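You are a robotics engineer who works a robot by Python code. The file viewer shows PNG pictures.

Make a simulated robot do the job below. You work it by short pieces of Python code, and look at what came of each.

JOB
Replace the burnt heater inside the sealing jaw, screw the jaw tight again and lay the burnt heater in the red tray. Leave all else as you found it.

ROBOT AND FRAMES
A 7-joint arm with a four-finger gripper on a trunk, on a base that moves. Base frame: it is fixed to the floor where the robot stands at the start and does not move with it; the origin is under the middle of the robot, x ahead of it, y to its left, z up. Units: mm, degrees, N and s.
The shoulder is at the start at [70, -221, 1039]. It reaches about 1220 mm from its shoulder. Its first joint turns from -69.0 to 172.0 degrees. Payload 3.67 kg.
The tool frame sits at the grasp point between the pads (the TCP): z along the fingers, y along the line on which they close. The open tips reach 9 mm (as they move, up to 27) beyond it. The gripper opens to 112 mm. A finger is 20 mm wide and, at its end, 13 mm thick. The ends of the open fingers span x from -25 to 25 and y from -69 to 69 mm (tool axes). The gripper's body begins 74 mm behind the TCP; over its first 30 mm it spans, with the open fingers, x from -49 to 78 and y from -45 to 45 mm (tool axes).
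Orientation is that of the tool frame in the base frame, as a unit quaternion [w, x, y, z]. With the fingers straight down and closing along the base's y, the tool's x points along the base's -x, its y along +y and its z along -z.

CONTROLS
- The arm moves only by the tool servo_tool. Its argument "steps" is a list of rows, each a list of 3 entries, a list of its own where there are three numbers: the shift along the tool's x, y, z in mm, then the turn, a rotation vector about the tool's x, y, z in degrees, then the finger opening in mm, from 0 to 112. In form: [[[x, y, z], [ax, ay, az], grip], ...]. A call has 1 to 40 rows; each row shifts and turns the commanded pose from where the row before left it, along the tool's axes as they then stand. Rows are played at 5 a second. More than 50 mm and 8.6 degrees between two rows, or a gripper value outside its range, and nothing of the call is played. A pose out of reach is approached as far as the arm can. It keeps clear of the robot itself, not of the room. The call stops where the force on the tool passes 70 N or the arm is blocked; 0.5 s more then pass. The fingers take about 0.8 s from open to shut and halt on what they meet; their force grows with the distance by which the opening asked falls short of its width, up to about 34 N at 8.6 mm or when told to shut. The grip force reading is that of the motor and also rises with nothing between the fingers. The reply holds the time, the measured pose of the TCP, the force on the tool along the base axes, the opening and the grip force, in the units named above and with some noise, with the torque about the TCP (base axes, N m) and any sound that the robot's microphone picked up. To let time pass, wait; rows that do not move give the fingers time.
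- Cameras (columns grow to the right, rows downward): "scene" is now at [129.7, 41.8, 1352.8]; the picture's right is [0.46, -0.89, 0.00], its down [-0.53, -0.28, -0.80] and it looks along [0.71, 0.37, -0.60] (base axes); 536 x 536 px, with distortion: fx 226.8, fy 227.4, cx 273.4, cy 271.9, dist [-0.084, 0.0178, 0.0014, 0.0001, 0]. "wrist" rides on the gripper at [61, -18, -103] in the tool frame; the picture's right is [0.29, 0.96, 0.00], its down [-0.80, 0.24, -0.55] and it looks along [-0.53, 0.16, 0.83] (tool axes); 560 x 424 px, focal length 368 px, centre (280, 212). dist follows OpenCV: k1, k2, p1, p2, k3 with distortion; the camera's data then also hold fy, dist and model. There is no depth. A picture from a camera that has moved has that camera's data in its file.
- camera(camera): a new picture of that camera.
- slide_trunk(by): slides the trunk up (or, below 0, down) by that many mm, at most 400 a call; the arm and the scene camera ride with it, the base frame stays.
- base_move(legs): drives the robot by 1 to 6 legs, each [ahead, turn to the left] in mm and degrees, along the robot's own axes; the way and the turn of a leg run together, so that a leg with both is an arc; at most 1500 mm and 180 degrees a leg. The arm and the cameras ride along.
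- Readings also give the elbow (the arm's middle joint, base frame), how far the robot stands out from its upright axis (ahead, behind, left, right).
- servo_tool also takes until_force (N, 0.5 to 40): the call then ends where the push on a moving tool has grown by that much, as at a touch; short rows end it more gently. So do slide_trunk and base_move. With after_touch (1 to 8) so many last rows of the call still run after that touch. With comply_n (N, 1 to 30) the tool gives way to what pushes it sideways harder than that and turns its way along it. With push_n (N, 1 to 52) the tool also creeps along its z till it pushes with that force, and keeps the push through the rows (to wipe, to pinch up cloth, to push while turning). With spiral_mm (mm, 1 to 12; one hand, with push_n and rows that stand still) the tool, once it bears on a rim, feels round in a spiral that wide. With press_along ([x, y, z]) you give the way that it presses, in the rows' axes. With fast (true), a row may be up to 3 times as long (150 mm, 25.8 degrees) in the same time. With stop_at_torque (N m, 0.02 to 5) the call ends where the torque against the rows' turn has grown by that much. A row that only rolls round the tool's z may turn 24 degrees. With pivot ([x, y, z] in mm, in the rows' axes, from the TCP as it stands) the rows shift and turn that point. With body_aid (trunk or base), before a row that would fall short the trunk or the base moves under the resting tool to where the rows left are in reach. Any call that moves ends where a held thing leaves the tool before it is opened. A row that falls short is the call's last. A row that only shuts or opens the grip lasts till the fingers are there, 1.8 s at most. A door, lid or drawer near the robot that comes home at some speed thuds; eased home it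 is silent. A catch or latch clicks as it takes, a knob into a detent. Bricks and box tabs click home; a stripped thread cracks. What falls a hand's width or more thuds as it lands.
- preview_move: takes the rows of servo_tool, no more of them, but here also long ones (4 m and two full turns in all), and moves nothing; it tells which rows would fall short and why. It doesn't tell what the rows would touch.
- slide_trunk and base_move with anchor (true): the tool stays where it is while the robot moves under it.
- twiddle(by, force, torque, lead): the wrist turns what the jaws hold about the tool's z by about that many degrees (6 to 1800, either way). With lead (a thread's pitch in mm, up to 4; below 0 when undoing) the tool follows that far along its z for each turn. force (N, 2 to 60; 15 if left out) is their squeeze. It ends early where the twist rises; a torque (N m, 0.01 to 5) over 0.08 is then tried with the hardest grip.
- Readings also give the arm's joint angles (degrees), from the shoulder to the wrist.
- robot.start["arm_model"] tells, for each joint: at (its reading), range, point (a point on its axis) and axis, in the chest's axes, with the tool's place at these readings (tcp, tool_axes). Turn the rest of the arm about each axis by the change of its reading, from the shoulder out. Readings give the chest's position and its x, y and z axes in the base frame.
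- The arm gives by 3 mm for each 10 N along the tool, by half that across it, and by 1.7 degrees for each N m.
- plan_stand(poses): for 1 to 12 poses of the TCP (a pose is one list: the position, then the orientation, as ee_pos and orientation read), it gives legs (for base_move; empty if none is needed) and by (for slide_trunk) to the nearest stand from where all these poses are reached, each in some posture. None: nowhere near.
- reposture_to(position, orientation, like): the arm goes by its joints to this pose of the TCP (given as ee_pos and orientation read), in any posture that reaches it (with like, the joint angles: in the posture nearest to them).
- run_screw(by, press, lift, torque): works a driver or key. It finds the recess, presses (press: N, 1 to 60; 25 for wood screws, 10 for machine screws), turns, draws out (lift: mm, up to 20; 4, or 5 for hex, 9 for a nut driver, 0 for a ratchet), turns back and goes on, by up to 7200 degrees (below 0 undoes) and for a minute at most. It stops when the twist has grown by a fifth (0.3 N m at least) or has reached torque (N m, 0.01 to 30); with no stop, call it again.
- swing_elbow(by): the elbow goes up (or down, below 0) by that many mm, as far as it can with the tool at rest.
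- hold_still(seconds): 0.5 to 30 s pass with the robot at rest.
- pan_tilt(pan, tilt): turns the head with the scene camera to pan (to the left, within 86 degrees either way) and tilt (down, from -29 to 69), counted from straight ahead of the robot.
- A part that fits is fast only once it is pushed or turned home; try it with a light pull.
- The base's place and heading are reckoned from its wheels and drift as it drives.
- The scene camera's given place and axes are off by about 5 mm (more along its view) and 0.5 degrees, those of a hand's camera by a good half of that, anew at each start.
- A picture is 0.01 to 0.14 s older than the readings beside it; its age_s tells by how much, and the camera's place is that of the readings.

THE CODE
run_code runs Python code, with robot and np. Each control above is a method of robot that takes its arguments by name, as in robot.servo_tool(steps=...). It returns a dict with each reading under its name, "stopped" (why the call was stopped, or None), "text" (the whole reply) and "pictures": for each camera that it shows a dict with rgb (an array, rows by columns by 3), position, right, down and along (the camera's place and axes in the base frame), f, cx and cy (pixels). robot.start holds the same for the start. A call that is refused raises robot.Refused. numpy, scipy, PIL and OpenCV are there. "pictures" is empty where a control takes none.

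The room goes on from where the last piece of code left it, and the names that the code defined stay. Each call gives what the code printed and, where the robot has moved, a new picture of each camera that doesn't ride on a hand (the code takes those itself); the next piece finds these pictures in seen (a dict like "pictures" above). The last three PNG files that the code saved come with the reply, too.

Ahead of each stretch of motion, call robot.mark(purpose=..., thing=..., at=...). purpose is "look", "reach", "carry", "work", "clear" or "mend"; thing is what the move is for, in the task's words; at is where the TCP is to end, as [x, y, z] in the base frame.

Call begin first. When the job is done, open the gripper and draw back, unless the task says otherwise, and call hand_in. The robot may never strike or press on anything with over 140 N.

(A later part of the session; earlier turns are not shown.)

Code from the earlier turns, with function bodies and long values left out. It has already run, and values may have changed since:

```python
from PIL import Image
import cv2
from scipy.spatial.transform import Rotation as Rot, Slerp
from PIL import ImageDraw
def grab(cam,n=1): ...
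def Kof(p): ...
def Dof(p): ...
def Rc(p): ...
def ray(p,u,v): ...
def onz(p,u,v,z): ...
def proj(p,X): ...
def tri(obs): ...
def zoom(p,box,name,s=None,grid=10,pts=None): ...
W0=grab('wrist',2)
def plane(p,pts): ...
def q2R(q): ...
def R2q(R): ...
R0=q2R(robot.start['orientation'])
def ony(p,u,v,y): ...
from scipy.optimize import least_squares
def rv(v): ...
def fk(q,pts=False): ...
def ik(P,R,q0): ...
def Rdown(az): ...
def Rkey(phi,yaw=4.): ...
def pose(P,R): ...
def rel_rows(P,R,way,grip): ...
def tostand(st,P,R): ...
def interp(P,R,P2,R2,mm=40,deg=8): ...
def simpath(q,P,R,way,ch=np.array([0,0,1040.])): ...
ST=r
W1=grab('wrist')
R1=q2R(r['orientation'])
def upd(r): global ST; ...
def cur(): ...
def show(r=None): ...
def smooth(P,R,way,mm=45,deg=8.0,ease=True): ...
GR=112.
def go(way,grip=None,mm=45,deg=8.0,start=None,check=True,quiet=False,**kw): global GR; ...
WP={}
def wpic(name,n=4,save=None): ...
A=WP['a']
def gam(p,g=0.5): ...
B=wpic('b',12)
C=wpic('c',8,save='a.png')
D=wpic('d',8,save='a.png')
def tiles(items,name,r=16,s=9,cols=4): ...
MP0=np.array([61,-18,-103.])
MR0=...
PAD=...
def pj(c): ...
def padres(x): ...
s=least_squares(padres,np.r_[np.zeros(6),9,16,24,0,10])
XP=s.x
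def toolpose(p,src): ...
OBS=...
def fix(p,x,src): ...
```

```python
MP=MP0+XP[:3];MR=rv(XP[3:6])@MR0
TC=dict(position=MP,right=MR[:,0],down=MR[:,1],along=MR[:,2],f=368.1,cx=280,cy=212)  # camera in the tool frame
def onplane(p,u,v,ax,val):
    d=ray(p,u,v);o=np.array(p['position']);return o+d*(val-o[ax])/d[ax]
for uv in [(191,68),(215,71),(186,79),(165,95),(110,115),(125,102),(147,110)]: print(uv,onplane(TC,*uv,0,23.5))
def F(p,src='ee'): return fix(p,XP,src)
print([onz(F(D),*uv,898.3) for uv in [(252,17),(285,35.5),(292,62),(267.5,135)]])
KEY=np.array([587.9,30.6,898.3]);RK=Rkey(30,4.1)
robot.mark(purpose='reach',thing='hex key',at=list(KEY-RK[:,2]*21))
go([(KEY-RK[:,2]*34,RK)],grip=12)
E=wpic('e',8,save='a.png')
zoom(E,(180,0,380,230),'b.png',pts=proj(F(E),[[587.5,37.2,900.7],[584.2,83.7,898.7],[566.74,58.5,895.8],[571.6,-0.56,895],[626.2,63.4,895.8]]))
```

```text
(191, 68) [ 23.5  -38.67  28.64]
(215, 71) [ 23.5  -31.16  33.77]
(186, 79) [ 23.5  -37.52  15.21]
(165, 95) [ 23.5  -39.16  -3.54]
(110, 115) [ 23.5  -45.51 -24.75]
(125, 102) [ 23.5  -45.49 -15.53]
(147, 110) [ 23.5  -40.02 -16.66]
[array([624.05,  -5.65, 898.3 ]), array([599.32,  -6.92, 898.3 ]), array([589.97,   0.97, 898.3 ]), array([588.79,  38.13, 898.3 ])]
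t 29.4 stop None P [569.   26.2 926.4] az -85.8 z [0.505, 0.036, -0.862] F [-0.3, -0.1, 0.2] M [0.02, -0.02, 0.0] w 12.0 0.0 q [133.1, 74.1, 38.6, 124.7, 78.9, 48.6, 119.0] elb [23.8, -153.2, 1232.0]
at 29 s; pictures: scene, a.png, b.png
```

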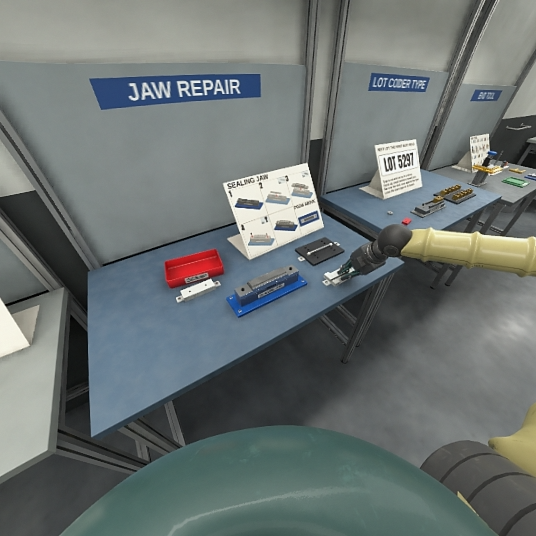

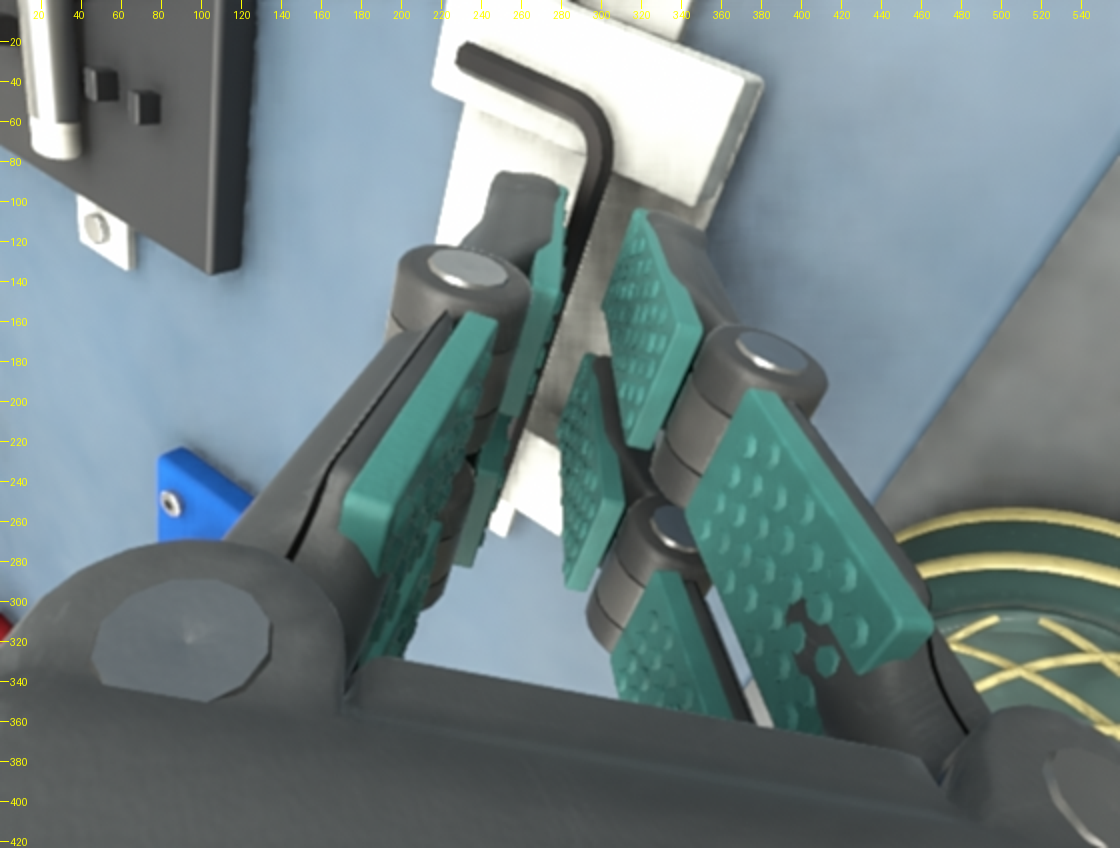

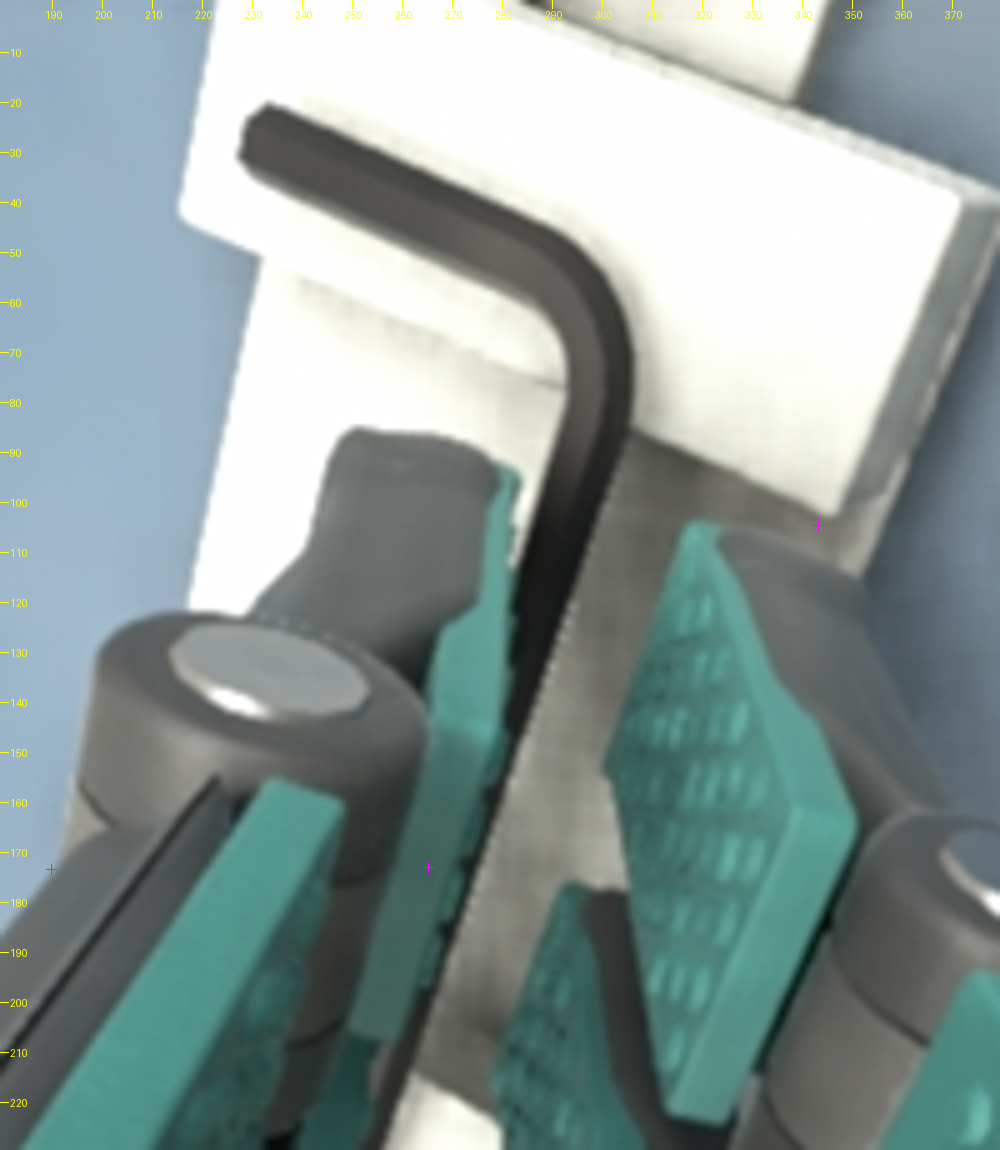

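```python
def fkw(st):
    Cx=np.array(st['chest axes']).T;P,R=fk(np.array(st['joint angles']));return np.array(st['chest position'])+Cx@P,Cx@R
for n,p in WP.items():
    st=p['st'];print(n,'ee',st['ee_pos'],'cam-ee',toolpose(p,'cam')[0]-st['ee_pos'],'fk-ee',fkw(st)[0]-st['ee_pos'],st['chest position'],st['chest axes'][0],st['chest axes'][2])
for i in range(2):
    upd(robot.hold_still(seconds=0.5));show();print(toolpose(grab('wrist'),'cam')[0],ST['chest position'],ST['chest axes'][0])
```

```text
a ee [650.5, 388.3, 1057.9] cam-ee [-0.89  1.45  0.32] fk-ee [ 0.09  2.2  -0.68] [55.8, 592.1, 1138.9] [0.9465, -0.3228, 0.0] [0.0, 0.0002, 1.0]
b ee [645.7, 224.9, 989.8] cam-ee [-1.   -0.37  0.19] fk-ee [ 0.25 -0.58  0.1 ] [55.5, 590.8, 1139.8] [0.9465, -0.3228, -0.0001] [0.0, -0.0003, 1.0]
c ee [559.0, 45.1, 966.2] cam-ee [-0.52 -0.92  0.25] fk-ee [-0.1   0.16  0.21] [55.6, 590.9, 1139.0] [0.9464, -0.3231, -0.0003] [0.0002, -0.0005, 1.0]
d ee [532.6, 22.9, 945.4] cam-ee [-1.94  0.21  0.47] fk-ee [-0.85  0.7   0.24] [55.4, 590.8, 1139.0] [0.9465, -0.3228, -0.0001] [-0.0001, -0.0007, 1.0]
e ee [569.0, 26.2, 926.4] cam-ee [-0.74  0.4  -0.29] fk-ee [0.3  1.92 0.68] [55.3, 590.6, 1139.0] [0.9465, -0.3228, 0.0] [-0.0003, -0.0009, 1.0]
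t 29.9 stop None P [569.1  26.3 926.3] az -85.8 z [0.505, 0.036, -0.862] F [0.9, 0.5, 0.9] M [0.0, 0.02, -0.01] w 12.0 0.0 q [133.1, 74.1, 38.6, 124.7, 78.9, 48.6, 119.0] elb [23.8, -153.2, 1232.0]
[568.34  26.58 926.  ] [55.5, 590.7, 1139.0] [0.9464, -0.3229, -0.0002]
t 30.4 stop None P [569.7  28.4 926.7] az -85.8 z [0.505, 0.036, -0.862] F [0.5, -0.2, -0.2] M [0.01, 0.03, 0.02] w 12.0 0.1 q [133.0, 73.9, 38.6, 124.6, 78.9, 48.5, 119.2] elb [27.0, -154.1, 1232.4]
[569.5   27.81 927.6 ] [55.4, 590.7, 1139.0] [0.9464, -0.3229, -0.0002]
at 30 s; pictures: scene
```

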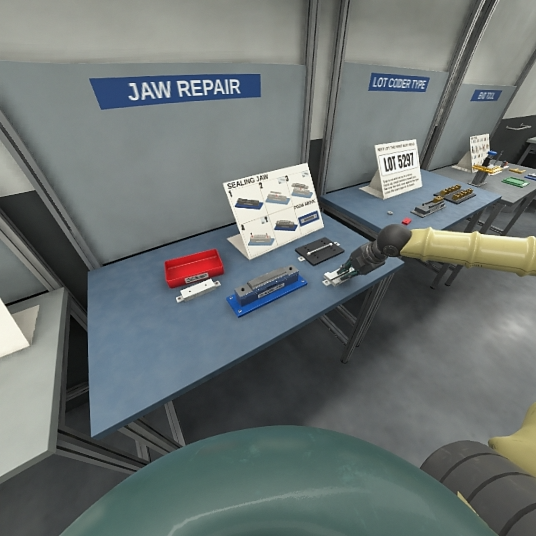

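```python
E2=wpic('e2',8)
def shift(p,q,u,v,r=14,S=25):
    a=cv2.cvtColor(p['rgb'],cv2.COLOR_RGB2GRAY).astype(np.float32);b=cv2.cvtColor(q['rgb'],cv2.COLOR_RGB2GRAY).astype(np.float32)
    u,v=int(u),int(v);t=a[v-r:v+r+1,u-r:u+r+1];x0=max(0,u-r-S);y0=max(0,v-r-S)
    m=cv2.matchTemplate(b[y0:v+r+S+1,x0:u+r+S+1],t,cv2.TM_CCOEFF_NORMED);j,i=np.unravel_index(m.argmax(),m.shape)
    sub=lambda l,c,r_:0.5*(l-r_)/(l-2*c+r_)
    di=sub(*m[j,i-1:i+2]) if 0<i<m.shape[1]-1 else 0;dj=sub(*m[j-1:j+2,i]) if 0<j<m.shape[0]-1 else 0
    return np.array([x0+i+di+r-u,y0+j+dj+r-v]),m.max()
for uv in [(345,100),(232,28),(47,113),(372,40)]:
    X=onz(F(E),*uv,893);print(uv,shift(E,E2,*uv,r=8),'ee',proj(F(E2),X)[0]-uv,'cam',proj(F(E2,'cam'),onz(F(E,'cam'),*uv,893))[0]-uv)
zoom(E2,(200,0,400,150),'b.png')
```

```text
(345, 100) (array([ 4.1 , -1.35]), np.float32(0.98185253)) ee [ 4.69 -4.92] cam [ 5.87 -2.08]
(232, 28) (array([ 2.84, -1.57]), np.float32(0.98764235)) ee [ 3.41 -5.11] cam [ 5.53 -1.78]
(47, 113) (array([ 1.18, -0.43]), np.float32(0.91448665)) ee [ 1.23 -2.84] cam [ 3.98 -1.16]
(372, 40) (array([ 4.16, -1.62]), np.float32(0.9720009)) ee [ 5.39 -5.97] cam [ 6.34 -2.21]
at 30 s; pictures: b.png
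```

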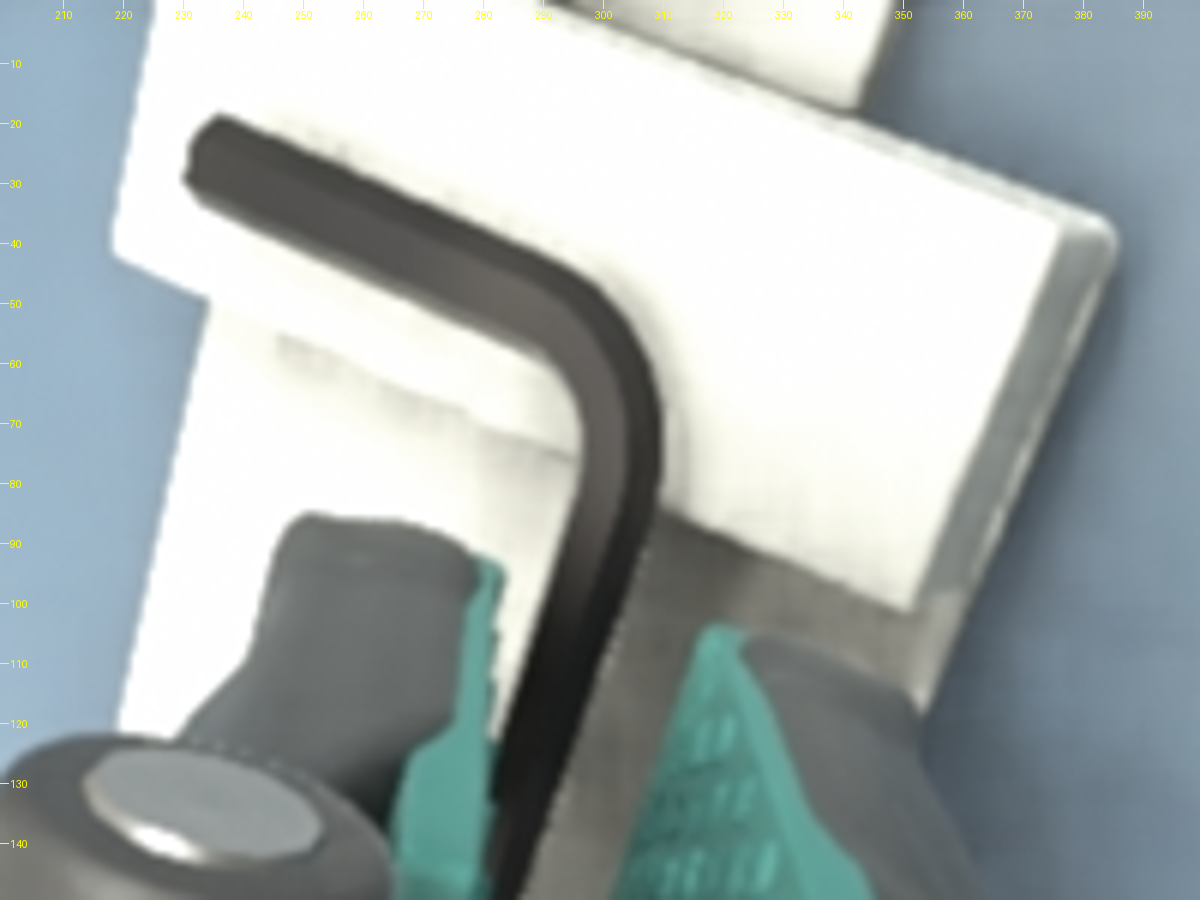

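```python
def avgpose(p):
    a,Ra=toolpose(p,'cam');b,Rb=toolpose(p,'ee');return (a+[1.,0,0]+b)/2,Rot.from_matrix([Ra,Rb]).mean().as_matrix()
def FA(p):
    P,R=avgpose(p);q=dict(p);q['position']=P+R@MP;q['right'],q['down'],q['along']=(R@MR).T;return q
def intool(p,X): P,R=avgpose(p);return R.T@(np.array(X)-P)
for uv,z in [((297.3,100),898.3),((291,120),898.3),((351.3,101.5),896),((233.5,25),898.3),((280,46),898.3)]:
    X=onz(FA(E2),*uv,z);print(X,intool(E2,X))
print(tri([(FA(C),319.3,21.7),(FA(D),326.7,77),(FA(E),347,102.8),(FA(E2),351.3,101.5)]))
print(tri([(FA(D),252,17),(FA(E),230.7,26.5),(FA(E2),233.5,25)]))
print(onplane(TC,317,104,0,24.85),onplane(TC,283.5,95,0,24.85))
```

```text
[588.67   7.32 898.3 ] [22.09 -0.02 33.48]
[588.02  15.21 898.3 ] [14.18  0.03 33.45]
[570.51  -0.97 896.  ] [29.02 17.28 25.98]
[623.66  -5.28 898.3 ] [ 37.25 -29.3   50.69]
[602.56  -6.52 898.3 ] [ 36.92 -11.08  39.98]
(array([571.31,  -0.78, 894.1 ]), [array([ 1. , -0.3]), array([0.6, 0.4]), array([-1.4,  1. ]), array([-0.4, -1.2])])
(array([622.73,  -5.93, 899.28]), [array([ 0.1, -0.3]), array([-1. ,  1.2]), array([ 0.9, -0.9])])
[24.85  6.02 25.72] [24.85 -6.26 24.48]
at 30 s; pictures: none, as the robot has not moved
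```

```python
def rows(steps,quiet=False,**kw):
    global GR
    steps=[[[float(a) for a in s[0]],[float(a) for a in s[1]],float(s[2])] for s in steps]
    r=upd(robot.servo_tool(steps=steps,**kw));GR=steps[-1][2]
    if not quiet: show()
    ex={k:v for k,v in r.items() if k not in robot.start and not k.startswith('joints allow')}
    if ex: print('   ',ex)
    return r
Z3=[0,0,0]
robot.mark(purpose='reach',thing='hex key',at=list(KEY-RK[:,2]*20))
rows([[[0,0,5],Z3,12],[[0,0,4],Z3,12],[[0,0,2.5],Z3,12],[[0,0,1.5],Z3,12],[[0,0,1],Z3,12]],until_force=4)
G=wpic('g',6);zoom(G,(200,0,400,200),'a.png')
```

```text
t 31.9 stop None P [576.6  29.1 915.1] az -85.8 z [0.505, 0.036, -0.862] F [-0.1, -0.2, -0.8] M [-0.02, 0.03, -0.02] w 12.0 0.1 q [131.5, 72.6, 38.3, 124.1, 77.7, 46.9, 120.3] elb [37.5, -152.5, 1234.3]
at 32 s; pictures: scene, a.png
```

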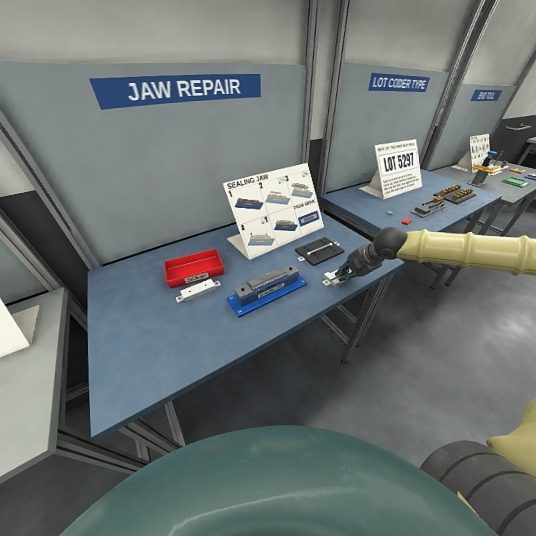

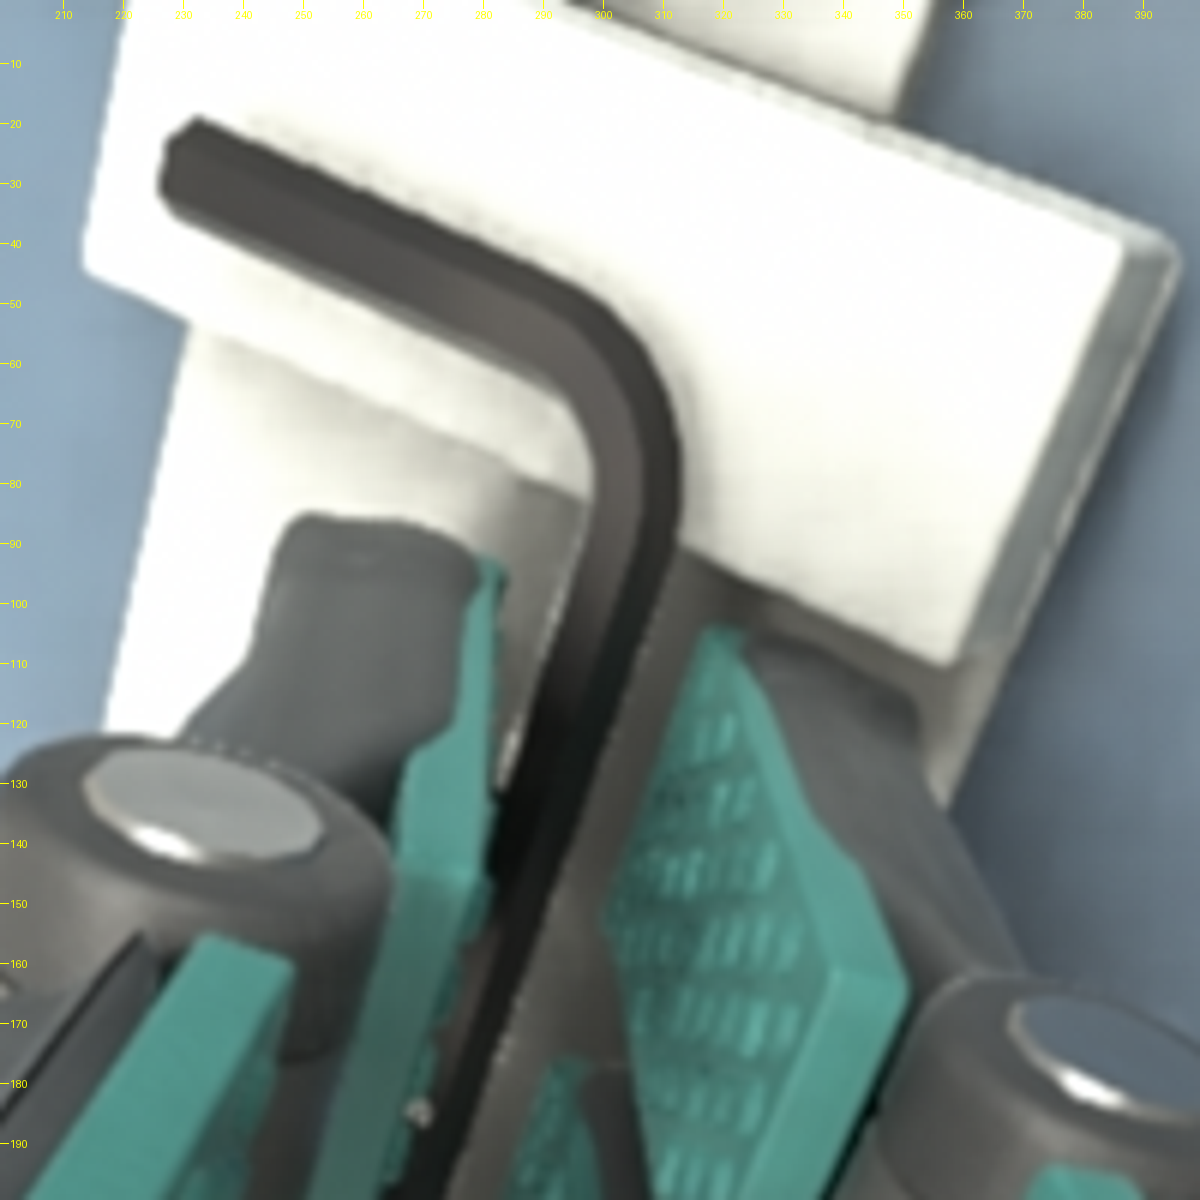

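```python
print(onplane(TC,301.5,100,2,20.3),onplane(TC,294.5,120,2,20.3))
rows([[[0,0,0.5],Z3,0],[Z3,Z3,0]])
G2=wpic('g2',6);KGRASP=cur();print(avgpose(G2)[0])
def wrel(d,n=1,g=None):
    R=cur()[1];return [[R.T@np.array(d,float)/n,Z3,GR if g is None else g]]*n
robot.mark(purpose='carry',thing='hex key',at=list(KGRASP[0]+[0,0,45]))
rows(wrel([0,0,5])+wrel([0,0,15])+wrel([0,0,25]))
H=wpic('h',6)
zoom(G2,(200,0,400,200),'a.png',s=4);zoom(H,(200,0,400,300),'b.png')
```

```text
[26.11 -0.4  20.3 ] [18.9  -0.55 20.3 ]
t 32.6 stop None P [576.9  29.4 915. ] az -85.8 z [0.505, 0.036, -0.862] F [0.0, -0.5, 1.4] M [0.03, -0.04, 0.0] w 5.8 31.6 q [131.5, 72.5, 38.4, 124.0, 77.8, 46.8, 120.4] elb [34.6, -154.4, 1238.0]
[576.96  29.33 915.08]
t 33.7 stop None P [578.1  31.3 959.4] az -85.8 z [0.503, 0.036, -0.864] F [0.0, 0.8, 0.4] M [-0.01, 0.0, -0.05] w 5.8 32.5 q [135.5, 73.0, 39.8, 124.0, 82.8, 50.8, 117.9] elb [24.0, -152.1, 1244.1]
at 34 s; pictures: scene, a.png, b.png
```

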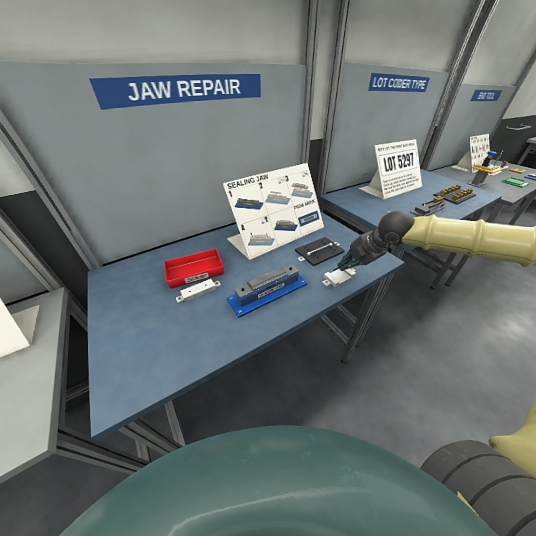

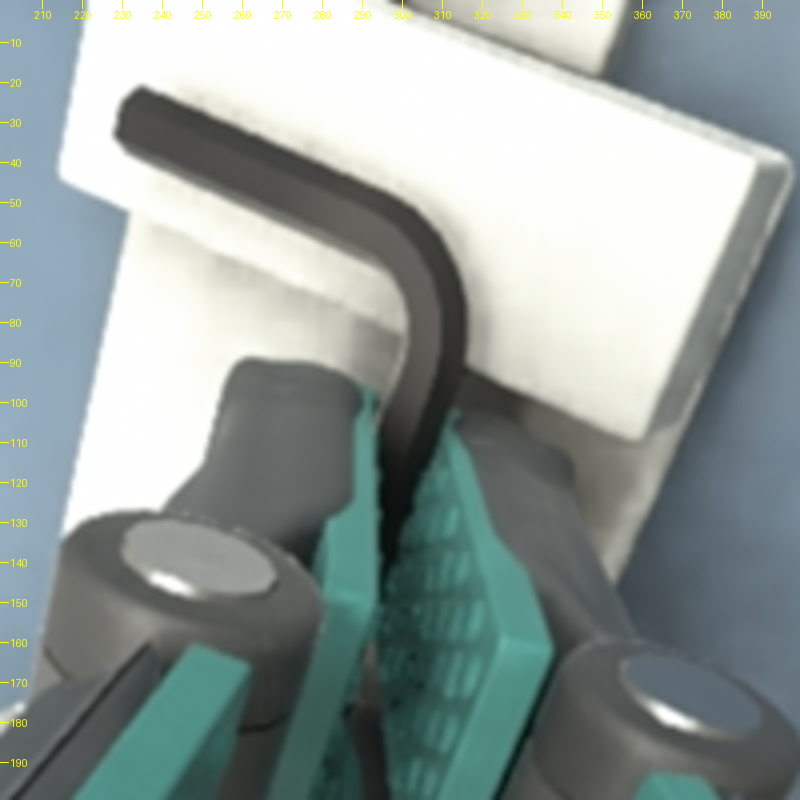

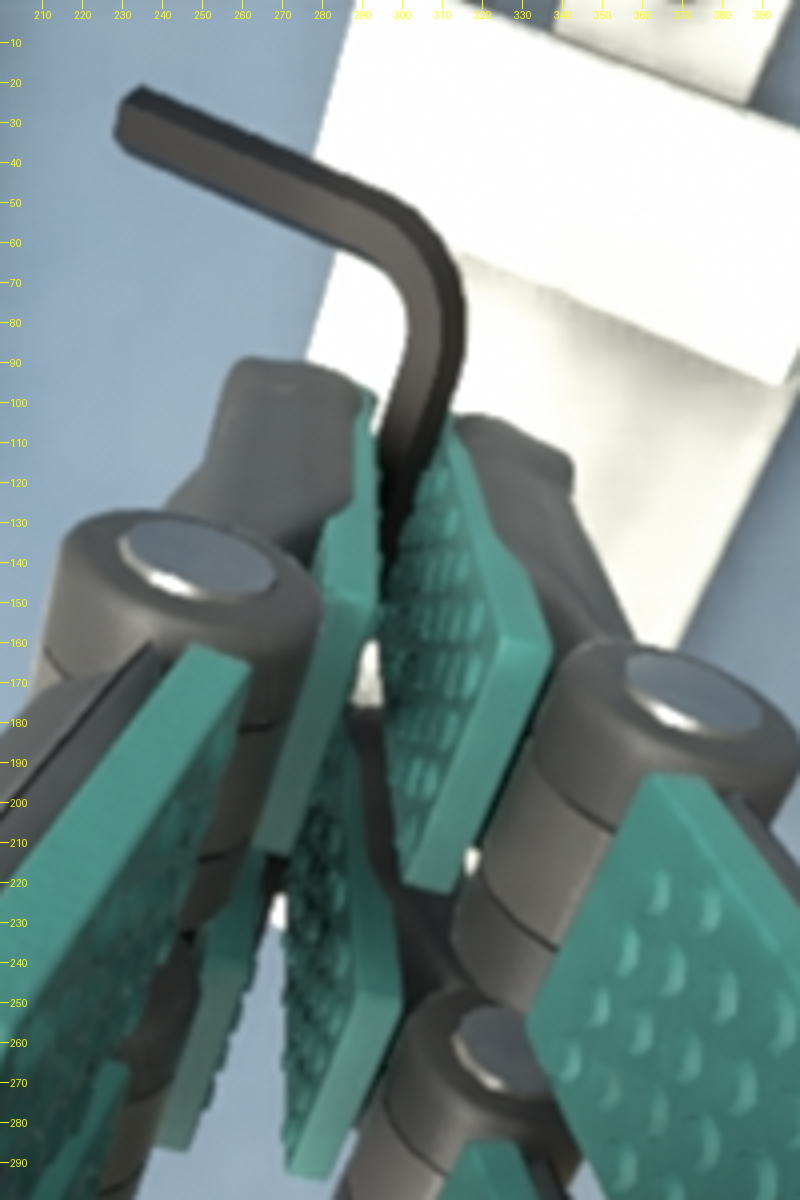

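```python
def ortho(p,c,half,name=None,s=None,g=1.0,yaw=0,pts=None,stretch=None):
    hx,hy=(half,half) if np.isscalar(half) else half   # picture: right = -Y, up = +X
    s=s or 1000/(2*max(hx,hy));nx,ny=int(2*hy*s),int(2*hx*s)
    a,b=np.meshgrid((np.arange(nx)-nx/2+.5)/s,(np.arange(ny)-ny/2+.5)/s)
    X=np.array(c)+np.stack([-b,-a,0*a],-1)@rv([0,0,yaw]).T
    cc=(X-p['position'])@Rc(p);u=p['cx']+p['f']*cc[...,0]/cc[...,2];v=p['cy']+p['f']*cc[...,1]/cc[...,2]
    im=cv2.remap(p['rgb'],u.astype(np.float32),v.astype(np.float32),cv2.INTER_CUBIC)
    if stretch: im=np.clip((im.astype(float)-stretch[0])/(stretch[1]-stretch[0]),0,1)*255
    im=Image.fromarray((255*(im/255.)**g).astype(np.uint8));d=ImageDraw.Draw(im)
    d.line([nx/2-6,ny/2,nx/2+6,ny/2],fill=(255,0,255));d.line([nx/2,ny/2-6,nx/2,ny/2+6],fill=(255,0,255))
    if name: im.save(name)
    return im
def side(ims,name):
    im=Image.new('RGB',(sum(i.width for i in ims),max(i.height for i in ims)));x=0
    for i in ims: im.paste(i,(x,0));x+=i.width
    im.save(name)
SA=np.array([0,-0.866,0.5]);KN=np.array([0,0.5,0.866])
def onkeyplane(u,v,z0=19.8):
    d=ray(TC,u,v);return MP+d*((np.array([0,0,z0])-MP)@KN)/(d@KN)
for uv in [(231.5,28),(250,36.7),(285,53),(304.5,100)]: print(onkeyplane(*uv))
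SC2=onz(FA(B),302.9,90.5,942);SC1=onz(FA(A),282.2,100.7,942);print(SC1,SC2,np.linalg.norm(SC1-SC2))
side([ortho(FA(A),SC1,7,s=40,stretch=(0,90)),ortho(FA(B),SC2,7,s=40,stretch=(0,100))],'a.png')
print(onz(FA(B),291,90,942)-onz(FA(B),314.8,90,942))
```

```text
[ 38.24 -28.69  36.37]
[ 38.02 -21.89  32.44]
[37.69 -9.62 25.36]
[26.6   0.44 19.54]
[647.63 385.86 942.  ] [659.41 207.11 942.  ] 179.1466554077163
[4.53 8.43 0.  ]
at 34 s; pictures: a.png
```

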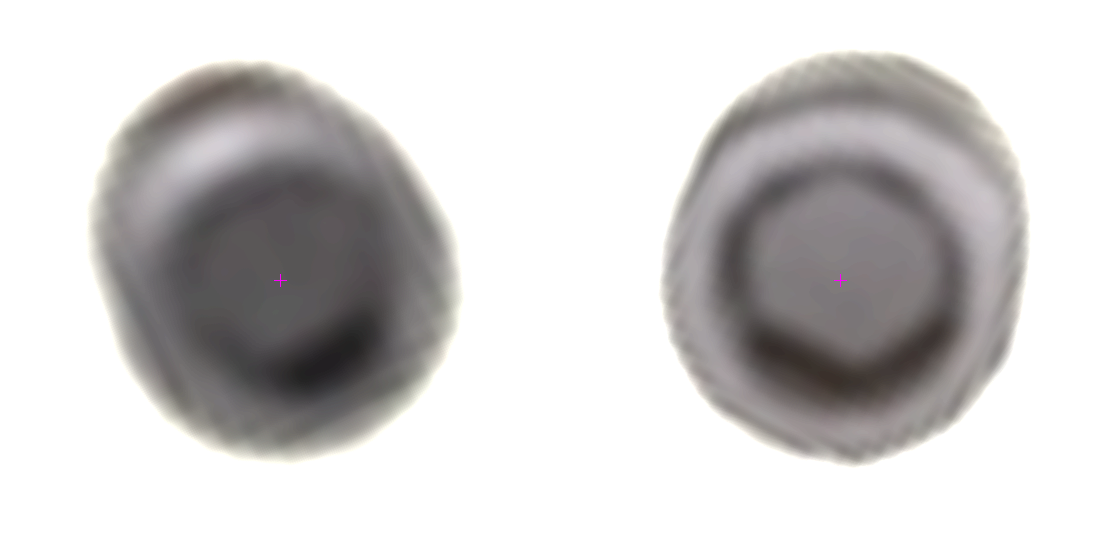

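```python
TIP=np.array([38.2,-28.7,36.4])
def Ruse(az): return Rdown(az)@rv([-60,0,0])
def attip(X,az): R=Ruse(az);return np.array(X,float)-R@TIP,R
def blend(Ra,Rb,t,roll_sign=None):
    # swing of z plus a roll about z
    za,zb=Ra[:,2],Rb[:,2];ax=np.cross(za,zb);an=np.arctan2(np.linalg.norm(ax),za@zb);ax=ax/(np.linalg.norm(ax)+1e-12)
    Rs=Rot.from_rotvec(ax*an).as_matrix()@Ra;ro=np.degrees(Rot.from_matrix(Rs.T@Rb).as_rotvec()[2])
    if roll_sign and ro*roll_sign<0: ro+=360*roll_sign
    return Rot.from_rotvec(ax*an*t).as_matrix()@Ra@rv([0,0,ro*t])
P,R=cur();P2,R2=attip(SC2+[0,0,10],123.5)
way=[(P+(P2-P)*t+[0,0,h],blend(R,R2,tt,-1)) for t,tt,h in [(.3,.3,40),(.65,.65,45),(.95,.97,20),(1,1,0)]]
print(P2,robot.preview_move(steps=rel_rows(P,R,way+[attip(SC2,a) for a in (123.5,150,180,210)],0))['text'])
print([(p+r@TIP).round(0) for p,r in smooth(P,R,way)][::3])
robot.mark(purpose='carry',thing='hex key to the right screw',at=list(P2))
go(way)
I=wpic('i',8,save='a.png');zoom(I,(130,0,290,110),'b.png',pts=proj(FA(I),SC2))
```

```text
[666.17 165.77 995.05] every row is in reach
[array([628.,   1., 948.]), array([648.,  34., 981.]), array([ 660.,   71., 1005.]), array([ 665.,  106., 1018.]), array([ 664.,  138., 1026.]), array([ 658.,  165., 1025.]), array([ 653.,  184., 1015.]), array([ 650.,  194., 1000.]), array([653., 201., 979.])]
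t 39.5 stop None P [666.3 164.1 994.3] az 123.2 z [0.724, 0.474, -0.501] F [-0.3, -0.4, 1.0] M [-0.03, -0.01, -0.01] w 5.8 32.6 q [119.5, 67.7, 51.2, 122.5, 98.5, 15.1, -95.6] elb [92.1, -153.0, 1228.1]
at 39 s; pictures: scene, a.png, b.png
```

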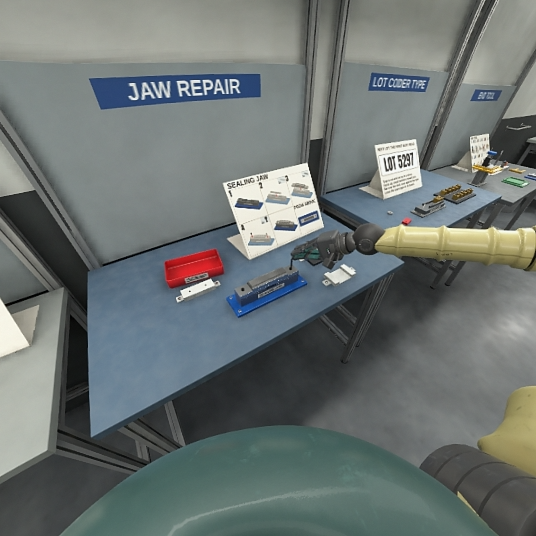

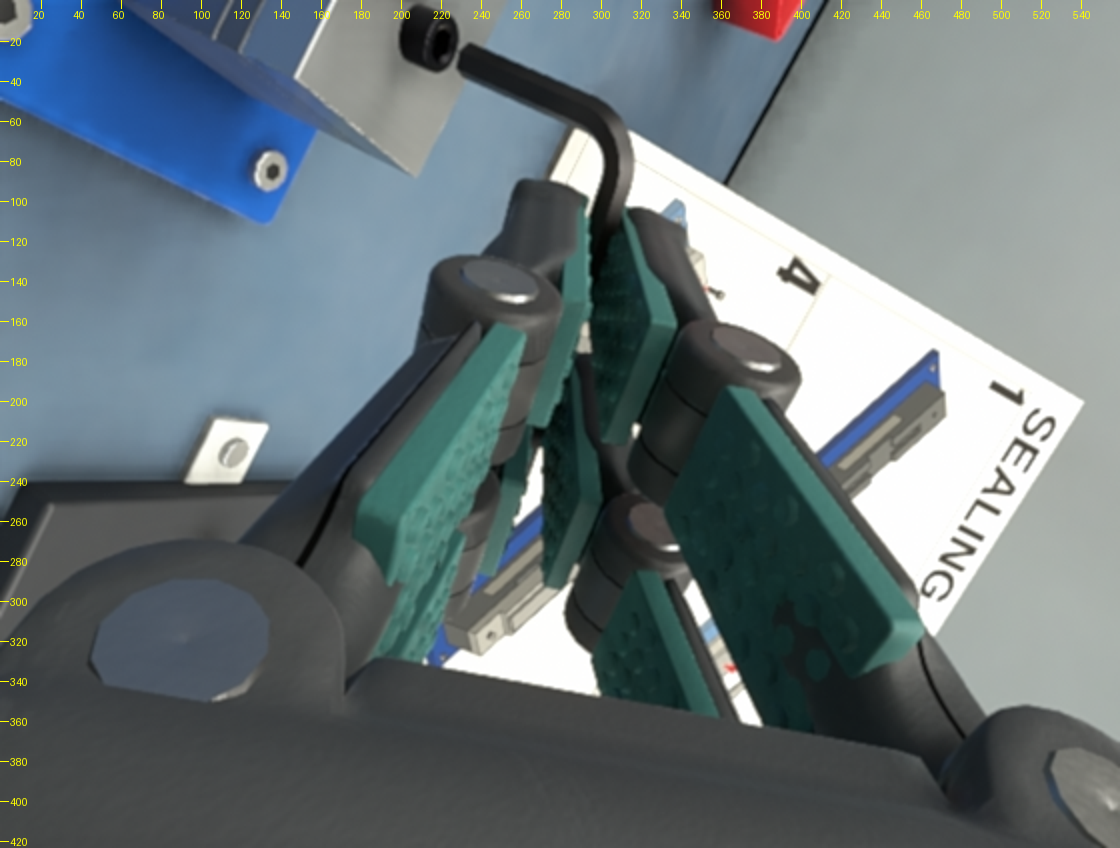

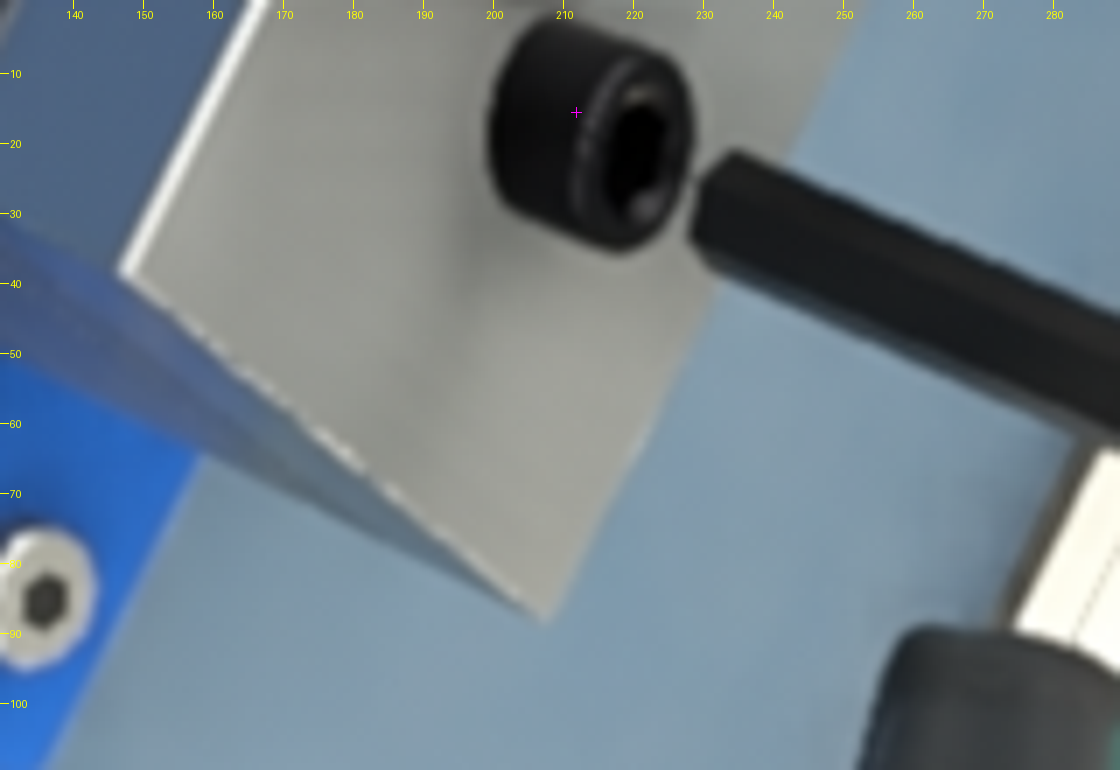

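```python
tiles([(B,321,11),(B,366,100.5),(B,381.3,80.5),(B,302.9,90.5),(I,207.5,89),(I,146.5,38.3),(I,135.8,85.3),(gam(I),220,21.2),(A,521,197),(A,533,210),(A,548.5,145.5),(A,262.5,52),(A,240,114.5),(A,223.7,102.5),(A,254.3,10.7),(E2,81.5,251)],'a.png')
```

```text
at 39 s; pictures: t.png, a.png
```

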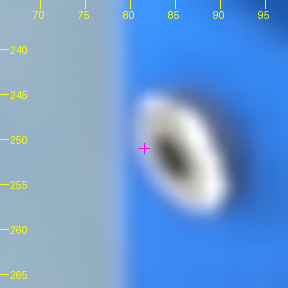

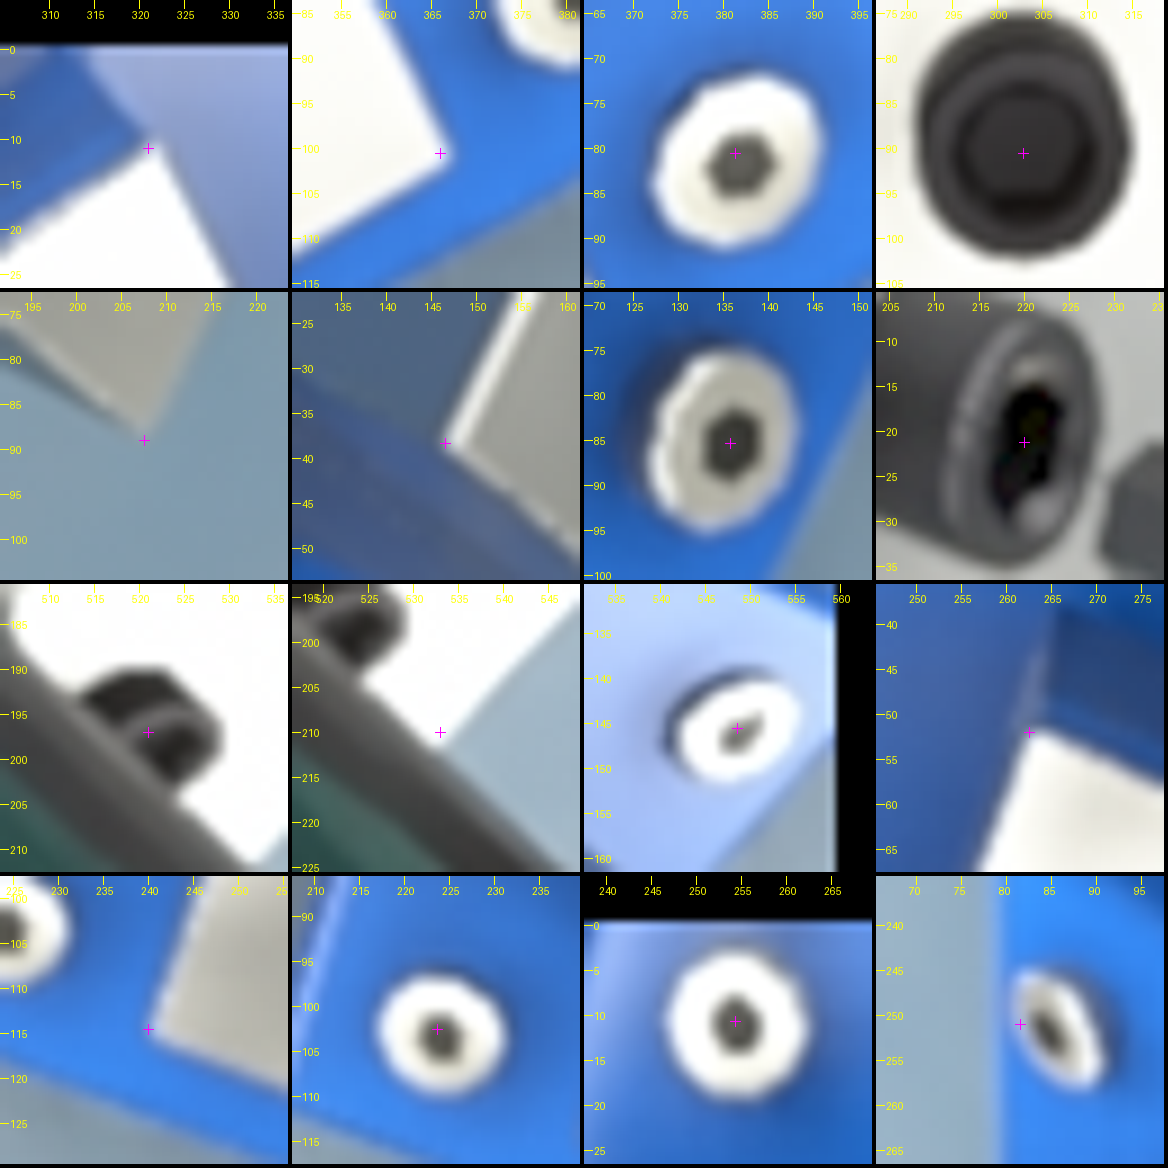

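```python
OBS['bolt2n']=[('b',381.9,81.8),('c',131.5,255),('e2',84.8,252)]
OBS['bolt2f']=[('a',548.8,146.1),('i',135.8,85.5)]
OBS['s2']=[('a',522.8,199.3),('b',302.9,90.7),('i',220.4,21.3)]
OBS['lidRf']=[('b',321.8,10.3),('i',207.6,89)]
OBS['lidRn']=[('b',367.2,101.2),('i',146.8,38.3)]
OBS['p5']=[('c',319.3,21.7),('d',326.7,77),('e',347,102.8),('e2',351.3,101.5),('g',358,110.7)]
OBS['p6']=[('d',243.7,30.5),('e',215,43),('e2',218,41.5),('g',213,44.5)]
OBS['ktip']=[('d',252,17),('e',230.7,26.5),('e2',233.5,25),('g',229.5,26)]
POSE={}
def ba(verbose=True):
    names=sorted({n for o in OBS.values() for n,_,_ in o if len(o)>1});keys=[k for k in OBS if len(OBS[k])>1]
    base={n:avgpose(WP[n]) for n in names}
    X0=np.array([tri([(FA(WP[n]),u,v) for n,u,v in OBS[k]])[0] for k in keys])
    def un(x):
        d=x[:6*len(names)].reshape(-1,6);return {n:(base[n][0]+d[i,:3],rv(d[i,3:])@base[n][1]) for i,n in enumerate(names)},x[6*len(names):].reshape(-1,3),d
    def f(x):
        ps,X,d=un(x);res=[]
        for k,Xk in zip(keys,X):
            for n,u,v in OBS[k]:
                P,R=ps[n];res+=list((pj((R.T@(Xk-P)-MP)@MR)-[u,v])/0.5)
        return np.r_[res,(d/[.7,.7,.7,.1,.1,.1]).ravel()]
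    s=least_squares(f,np.r_[np.zeros(6*len(names)),X0.ravel()],loss='soft_l1',f_scale=2);ps,X,d=un(s.x);POSE.update(ps)
    if verbose:
        print('rms',np.std(s.fun))
        for n,dd in zip(names,d): print(n,dd)
    return dict(zip(keys,X))
PT=ba()
for k,v in PT.items(): print(k,v)
P,R=POSE['i'];print('tip',P+R@TIP,'socket-tip',PT['s2']-(P+R@TIP))
P,R=POSE['g'];print(R.T@(PT['ktip']-P))
```

```text
rms 13.717873026965304
a [ 0.04 -0.02  0.02 -0.01 -0.    0.  ]
b [ 1.42 -0.41 -0.25 -0.02 -0.03 -0.02]
c [-0.24 -0.08  0.8   0.03 -0.03 -0.14]
d [-0.45  0.24 -0.3   0.03  0.    0.01]
e [-0.    0.69  0.15  0.   -0.    0.03]
e2 [-0.48 -0.35 -0.04 -0.04  0.04  0.43]
g [-0.11  0.59 -0.1   0.   -0.01  0.04]
i [ 0.18 -0.62 -0.18 -0.01 -0.   -0.01]
bolt2n [632.91 171.82 894.49]
tabb [594.58  95.14 885.  ]
tab1 [581.93 104.17 882.06]
tab2 [605.74 106.41 882.31]
dot [587.6   37.72 899.65]
p1 [626.95  64.25 894.46]
p2 [626.1   63.73 882.31]
p3 [566.64  59.22 894.79]
p4 [625.18  85.73 894.65]
p5 [571.15  -0.52 893.7 ]
end [584.4   84.78 897.47]
s2 [661.52 206.57 944.52]
bolt2f [695.87 176.95 894.15]
lidRf [682.75 187.96 938.79]
lidRn [643.33 185.2  938.67]
p6 [630.91   3.86 894.54]
ktip [623.75  -5.28 897.7 ]
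tip [659.9 205.3 951. ] socket-tip [ 1.61  1.27 -6.48]
[ 38.33 -29.55  37.52]
at 39 s; pictures: none, as the robot has not moved
```

```python
OBS['bolt2n'].pop();OBS['bolt2f'].append(('e2',84.8,252))
PT=ba();TIP=np.array([38.1,-28.85,36.8])
P,R=POSE['i'];d=PT['s2']-(P+R@TIP);print(PT['s2'],d)
robot.mark(purpose='carry',thing='hex key into the right screw',at=list(cur()[0]+d-[0,0,3]))
rows(wrel([d[0],d[1],-3])+wrel([0,0,d[2]+3+0.8])+[[Z3,Z3,0]])
def tipview(name,file='b.png'):
    p=wpic(name,8);zoom(gam(p,0.6),(190,0,270,60),file,s=12,pts=proj(TC,TIP));return p
J=tipview('j')
```

```text
rms 0.36183280793015893
a [-0.02 -0.11  0.21 -0.02 -0.01  0.  ]
b [ 1.14 -0.32 -0.07 -0.02 -0.01 -0.01]
c [-0.47 -0.05  0.13 -0.    0.    0.01]
d [-0.66  0.11 -0.31  0.01  0.01  0.03]
e [-0.03  0.55  0.27  0.   -0.    0.01]
e2 [ 0.02 -0.16 -0.38 -0.01  0.02  0.05]
g [-0.12  0.44  0.01  0.   -0.01  0.02]
i [ 0.33 -0.44  0.12 -0.01 -0.01 -0.01]
[661.38 206.63 945.05] [ 1.03  1.09 -5.92]
t 40.9 stop None P [667.1 167.1 989.7] az 123.6 z [0.722, 0.479, -0.499] F [-0.8, 0.4, -0.2] M [0.0, -0.01, 0.02] w 5.8 32.5 q [119.0, 67.5, 51.1, 122.4, 98.2, 14.4, -96.0] elb [95.8, -155.7, 1226.4]
at 41 s; pictures: scene, b.png
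```

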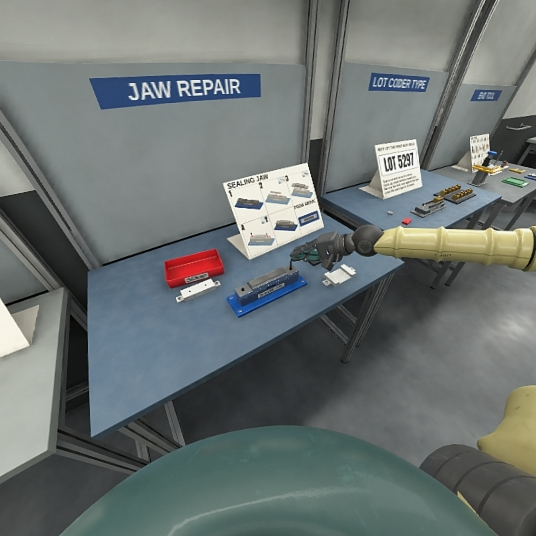

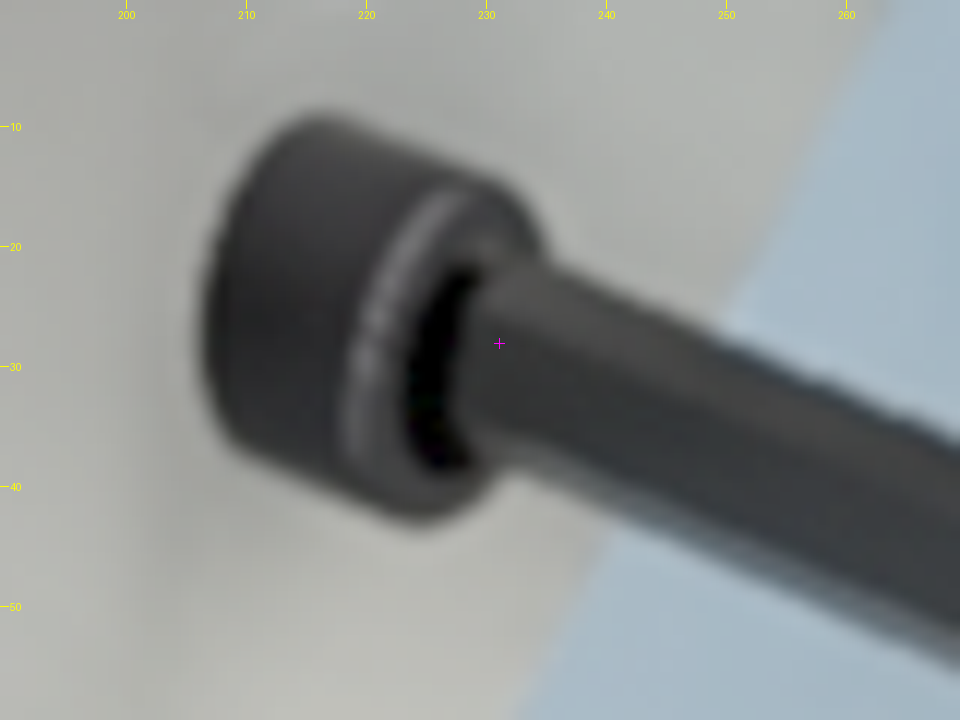

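```python
def track(new,ref,keys=None,r=7,thr=0.85):
    for k,o in OBS.items():
        if keys and k not in keys: continue
        for n,u,v in list(o):
            if n==ref and r<u<559-r and r<v<423-r:
                d,sc=shift(WP[ref],WP[new],u,v,r=r)
                if sc>thr: o.append((new,u+d[0],v+d[1]))
                print(k,np.array([u,v])+d,round(float(sc),2))
track('j','i',['bolt2f','lidRf','lidRn'])
d,sc=shift(I,J,210,19,r=14);print(d,sc);OBS['s2'].append(('j',220.4+d[0]+.2,21.3+d[1]))
PT=ba(False);P,R=POSE['j'];d=PT['s2']-(P+R@TIP);print(PT['s2'],d,P,P-POSE['i'][0])
```

```text
bolt2f [138.93  91.65] 0.99
lidRf [212.85  96.57] 0.78
lidRn [153.14  47.23] 0.96
[6.94 7.57] 0.970239
[661.35 206.87 944.99] [ 0.21 -0.74 -1.24] [667.58 166.23 989.65] [ 1.    2.02 -4.68]
at 41 s; pictures: none, as the robot has not moved
```

```python
robot.mark(purpose='work',thing='hex key in the right screw',at=list(cur()[0]+[0,-0.7,-4.5]))
rows(wrel([0.1,-0.6,-0.7])+wrel([0,0,-5],5),until_force=6)
K=tipview('k');print(cur()[0]+cur()[1]@TIP)
```

```text
t 42.7 stop stopped in row 6: the force on the tool changed by as much as was asked; the commanded pose now lies on the row's line, as far along as the tool got P [666.3 165.9 987.5] az 123.5 z [0.722, 0.477, -0.5] F [1.7, 0.7, 0.7] M [0.04, -0.06, -0.06] w 5.8 33.1 q [118.9, 67.6, 50.9, 122.4, 97.9, 14.2, -95.9] elb [95.0, -153.1, 1229.4]
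    {'stopped in row 6': "the force on the tool changed by as much as was asked; the commanded pose now lies on the row's line, as far along as the tool got"}
[659.84 207.26 944.07]
at 43 s; pictures: scene, b.png
```

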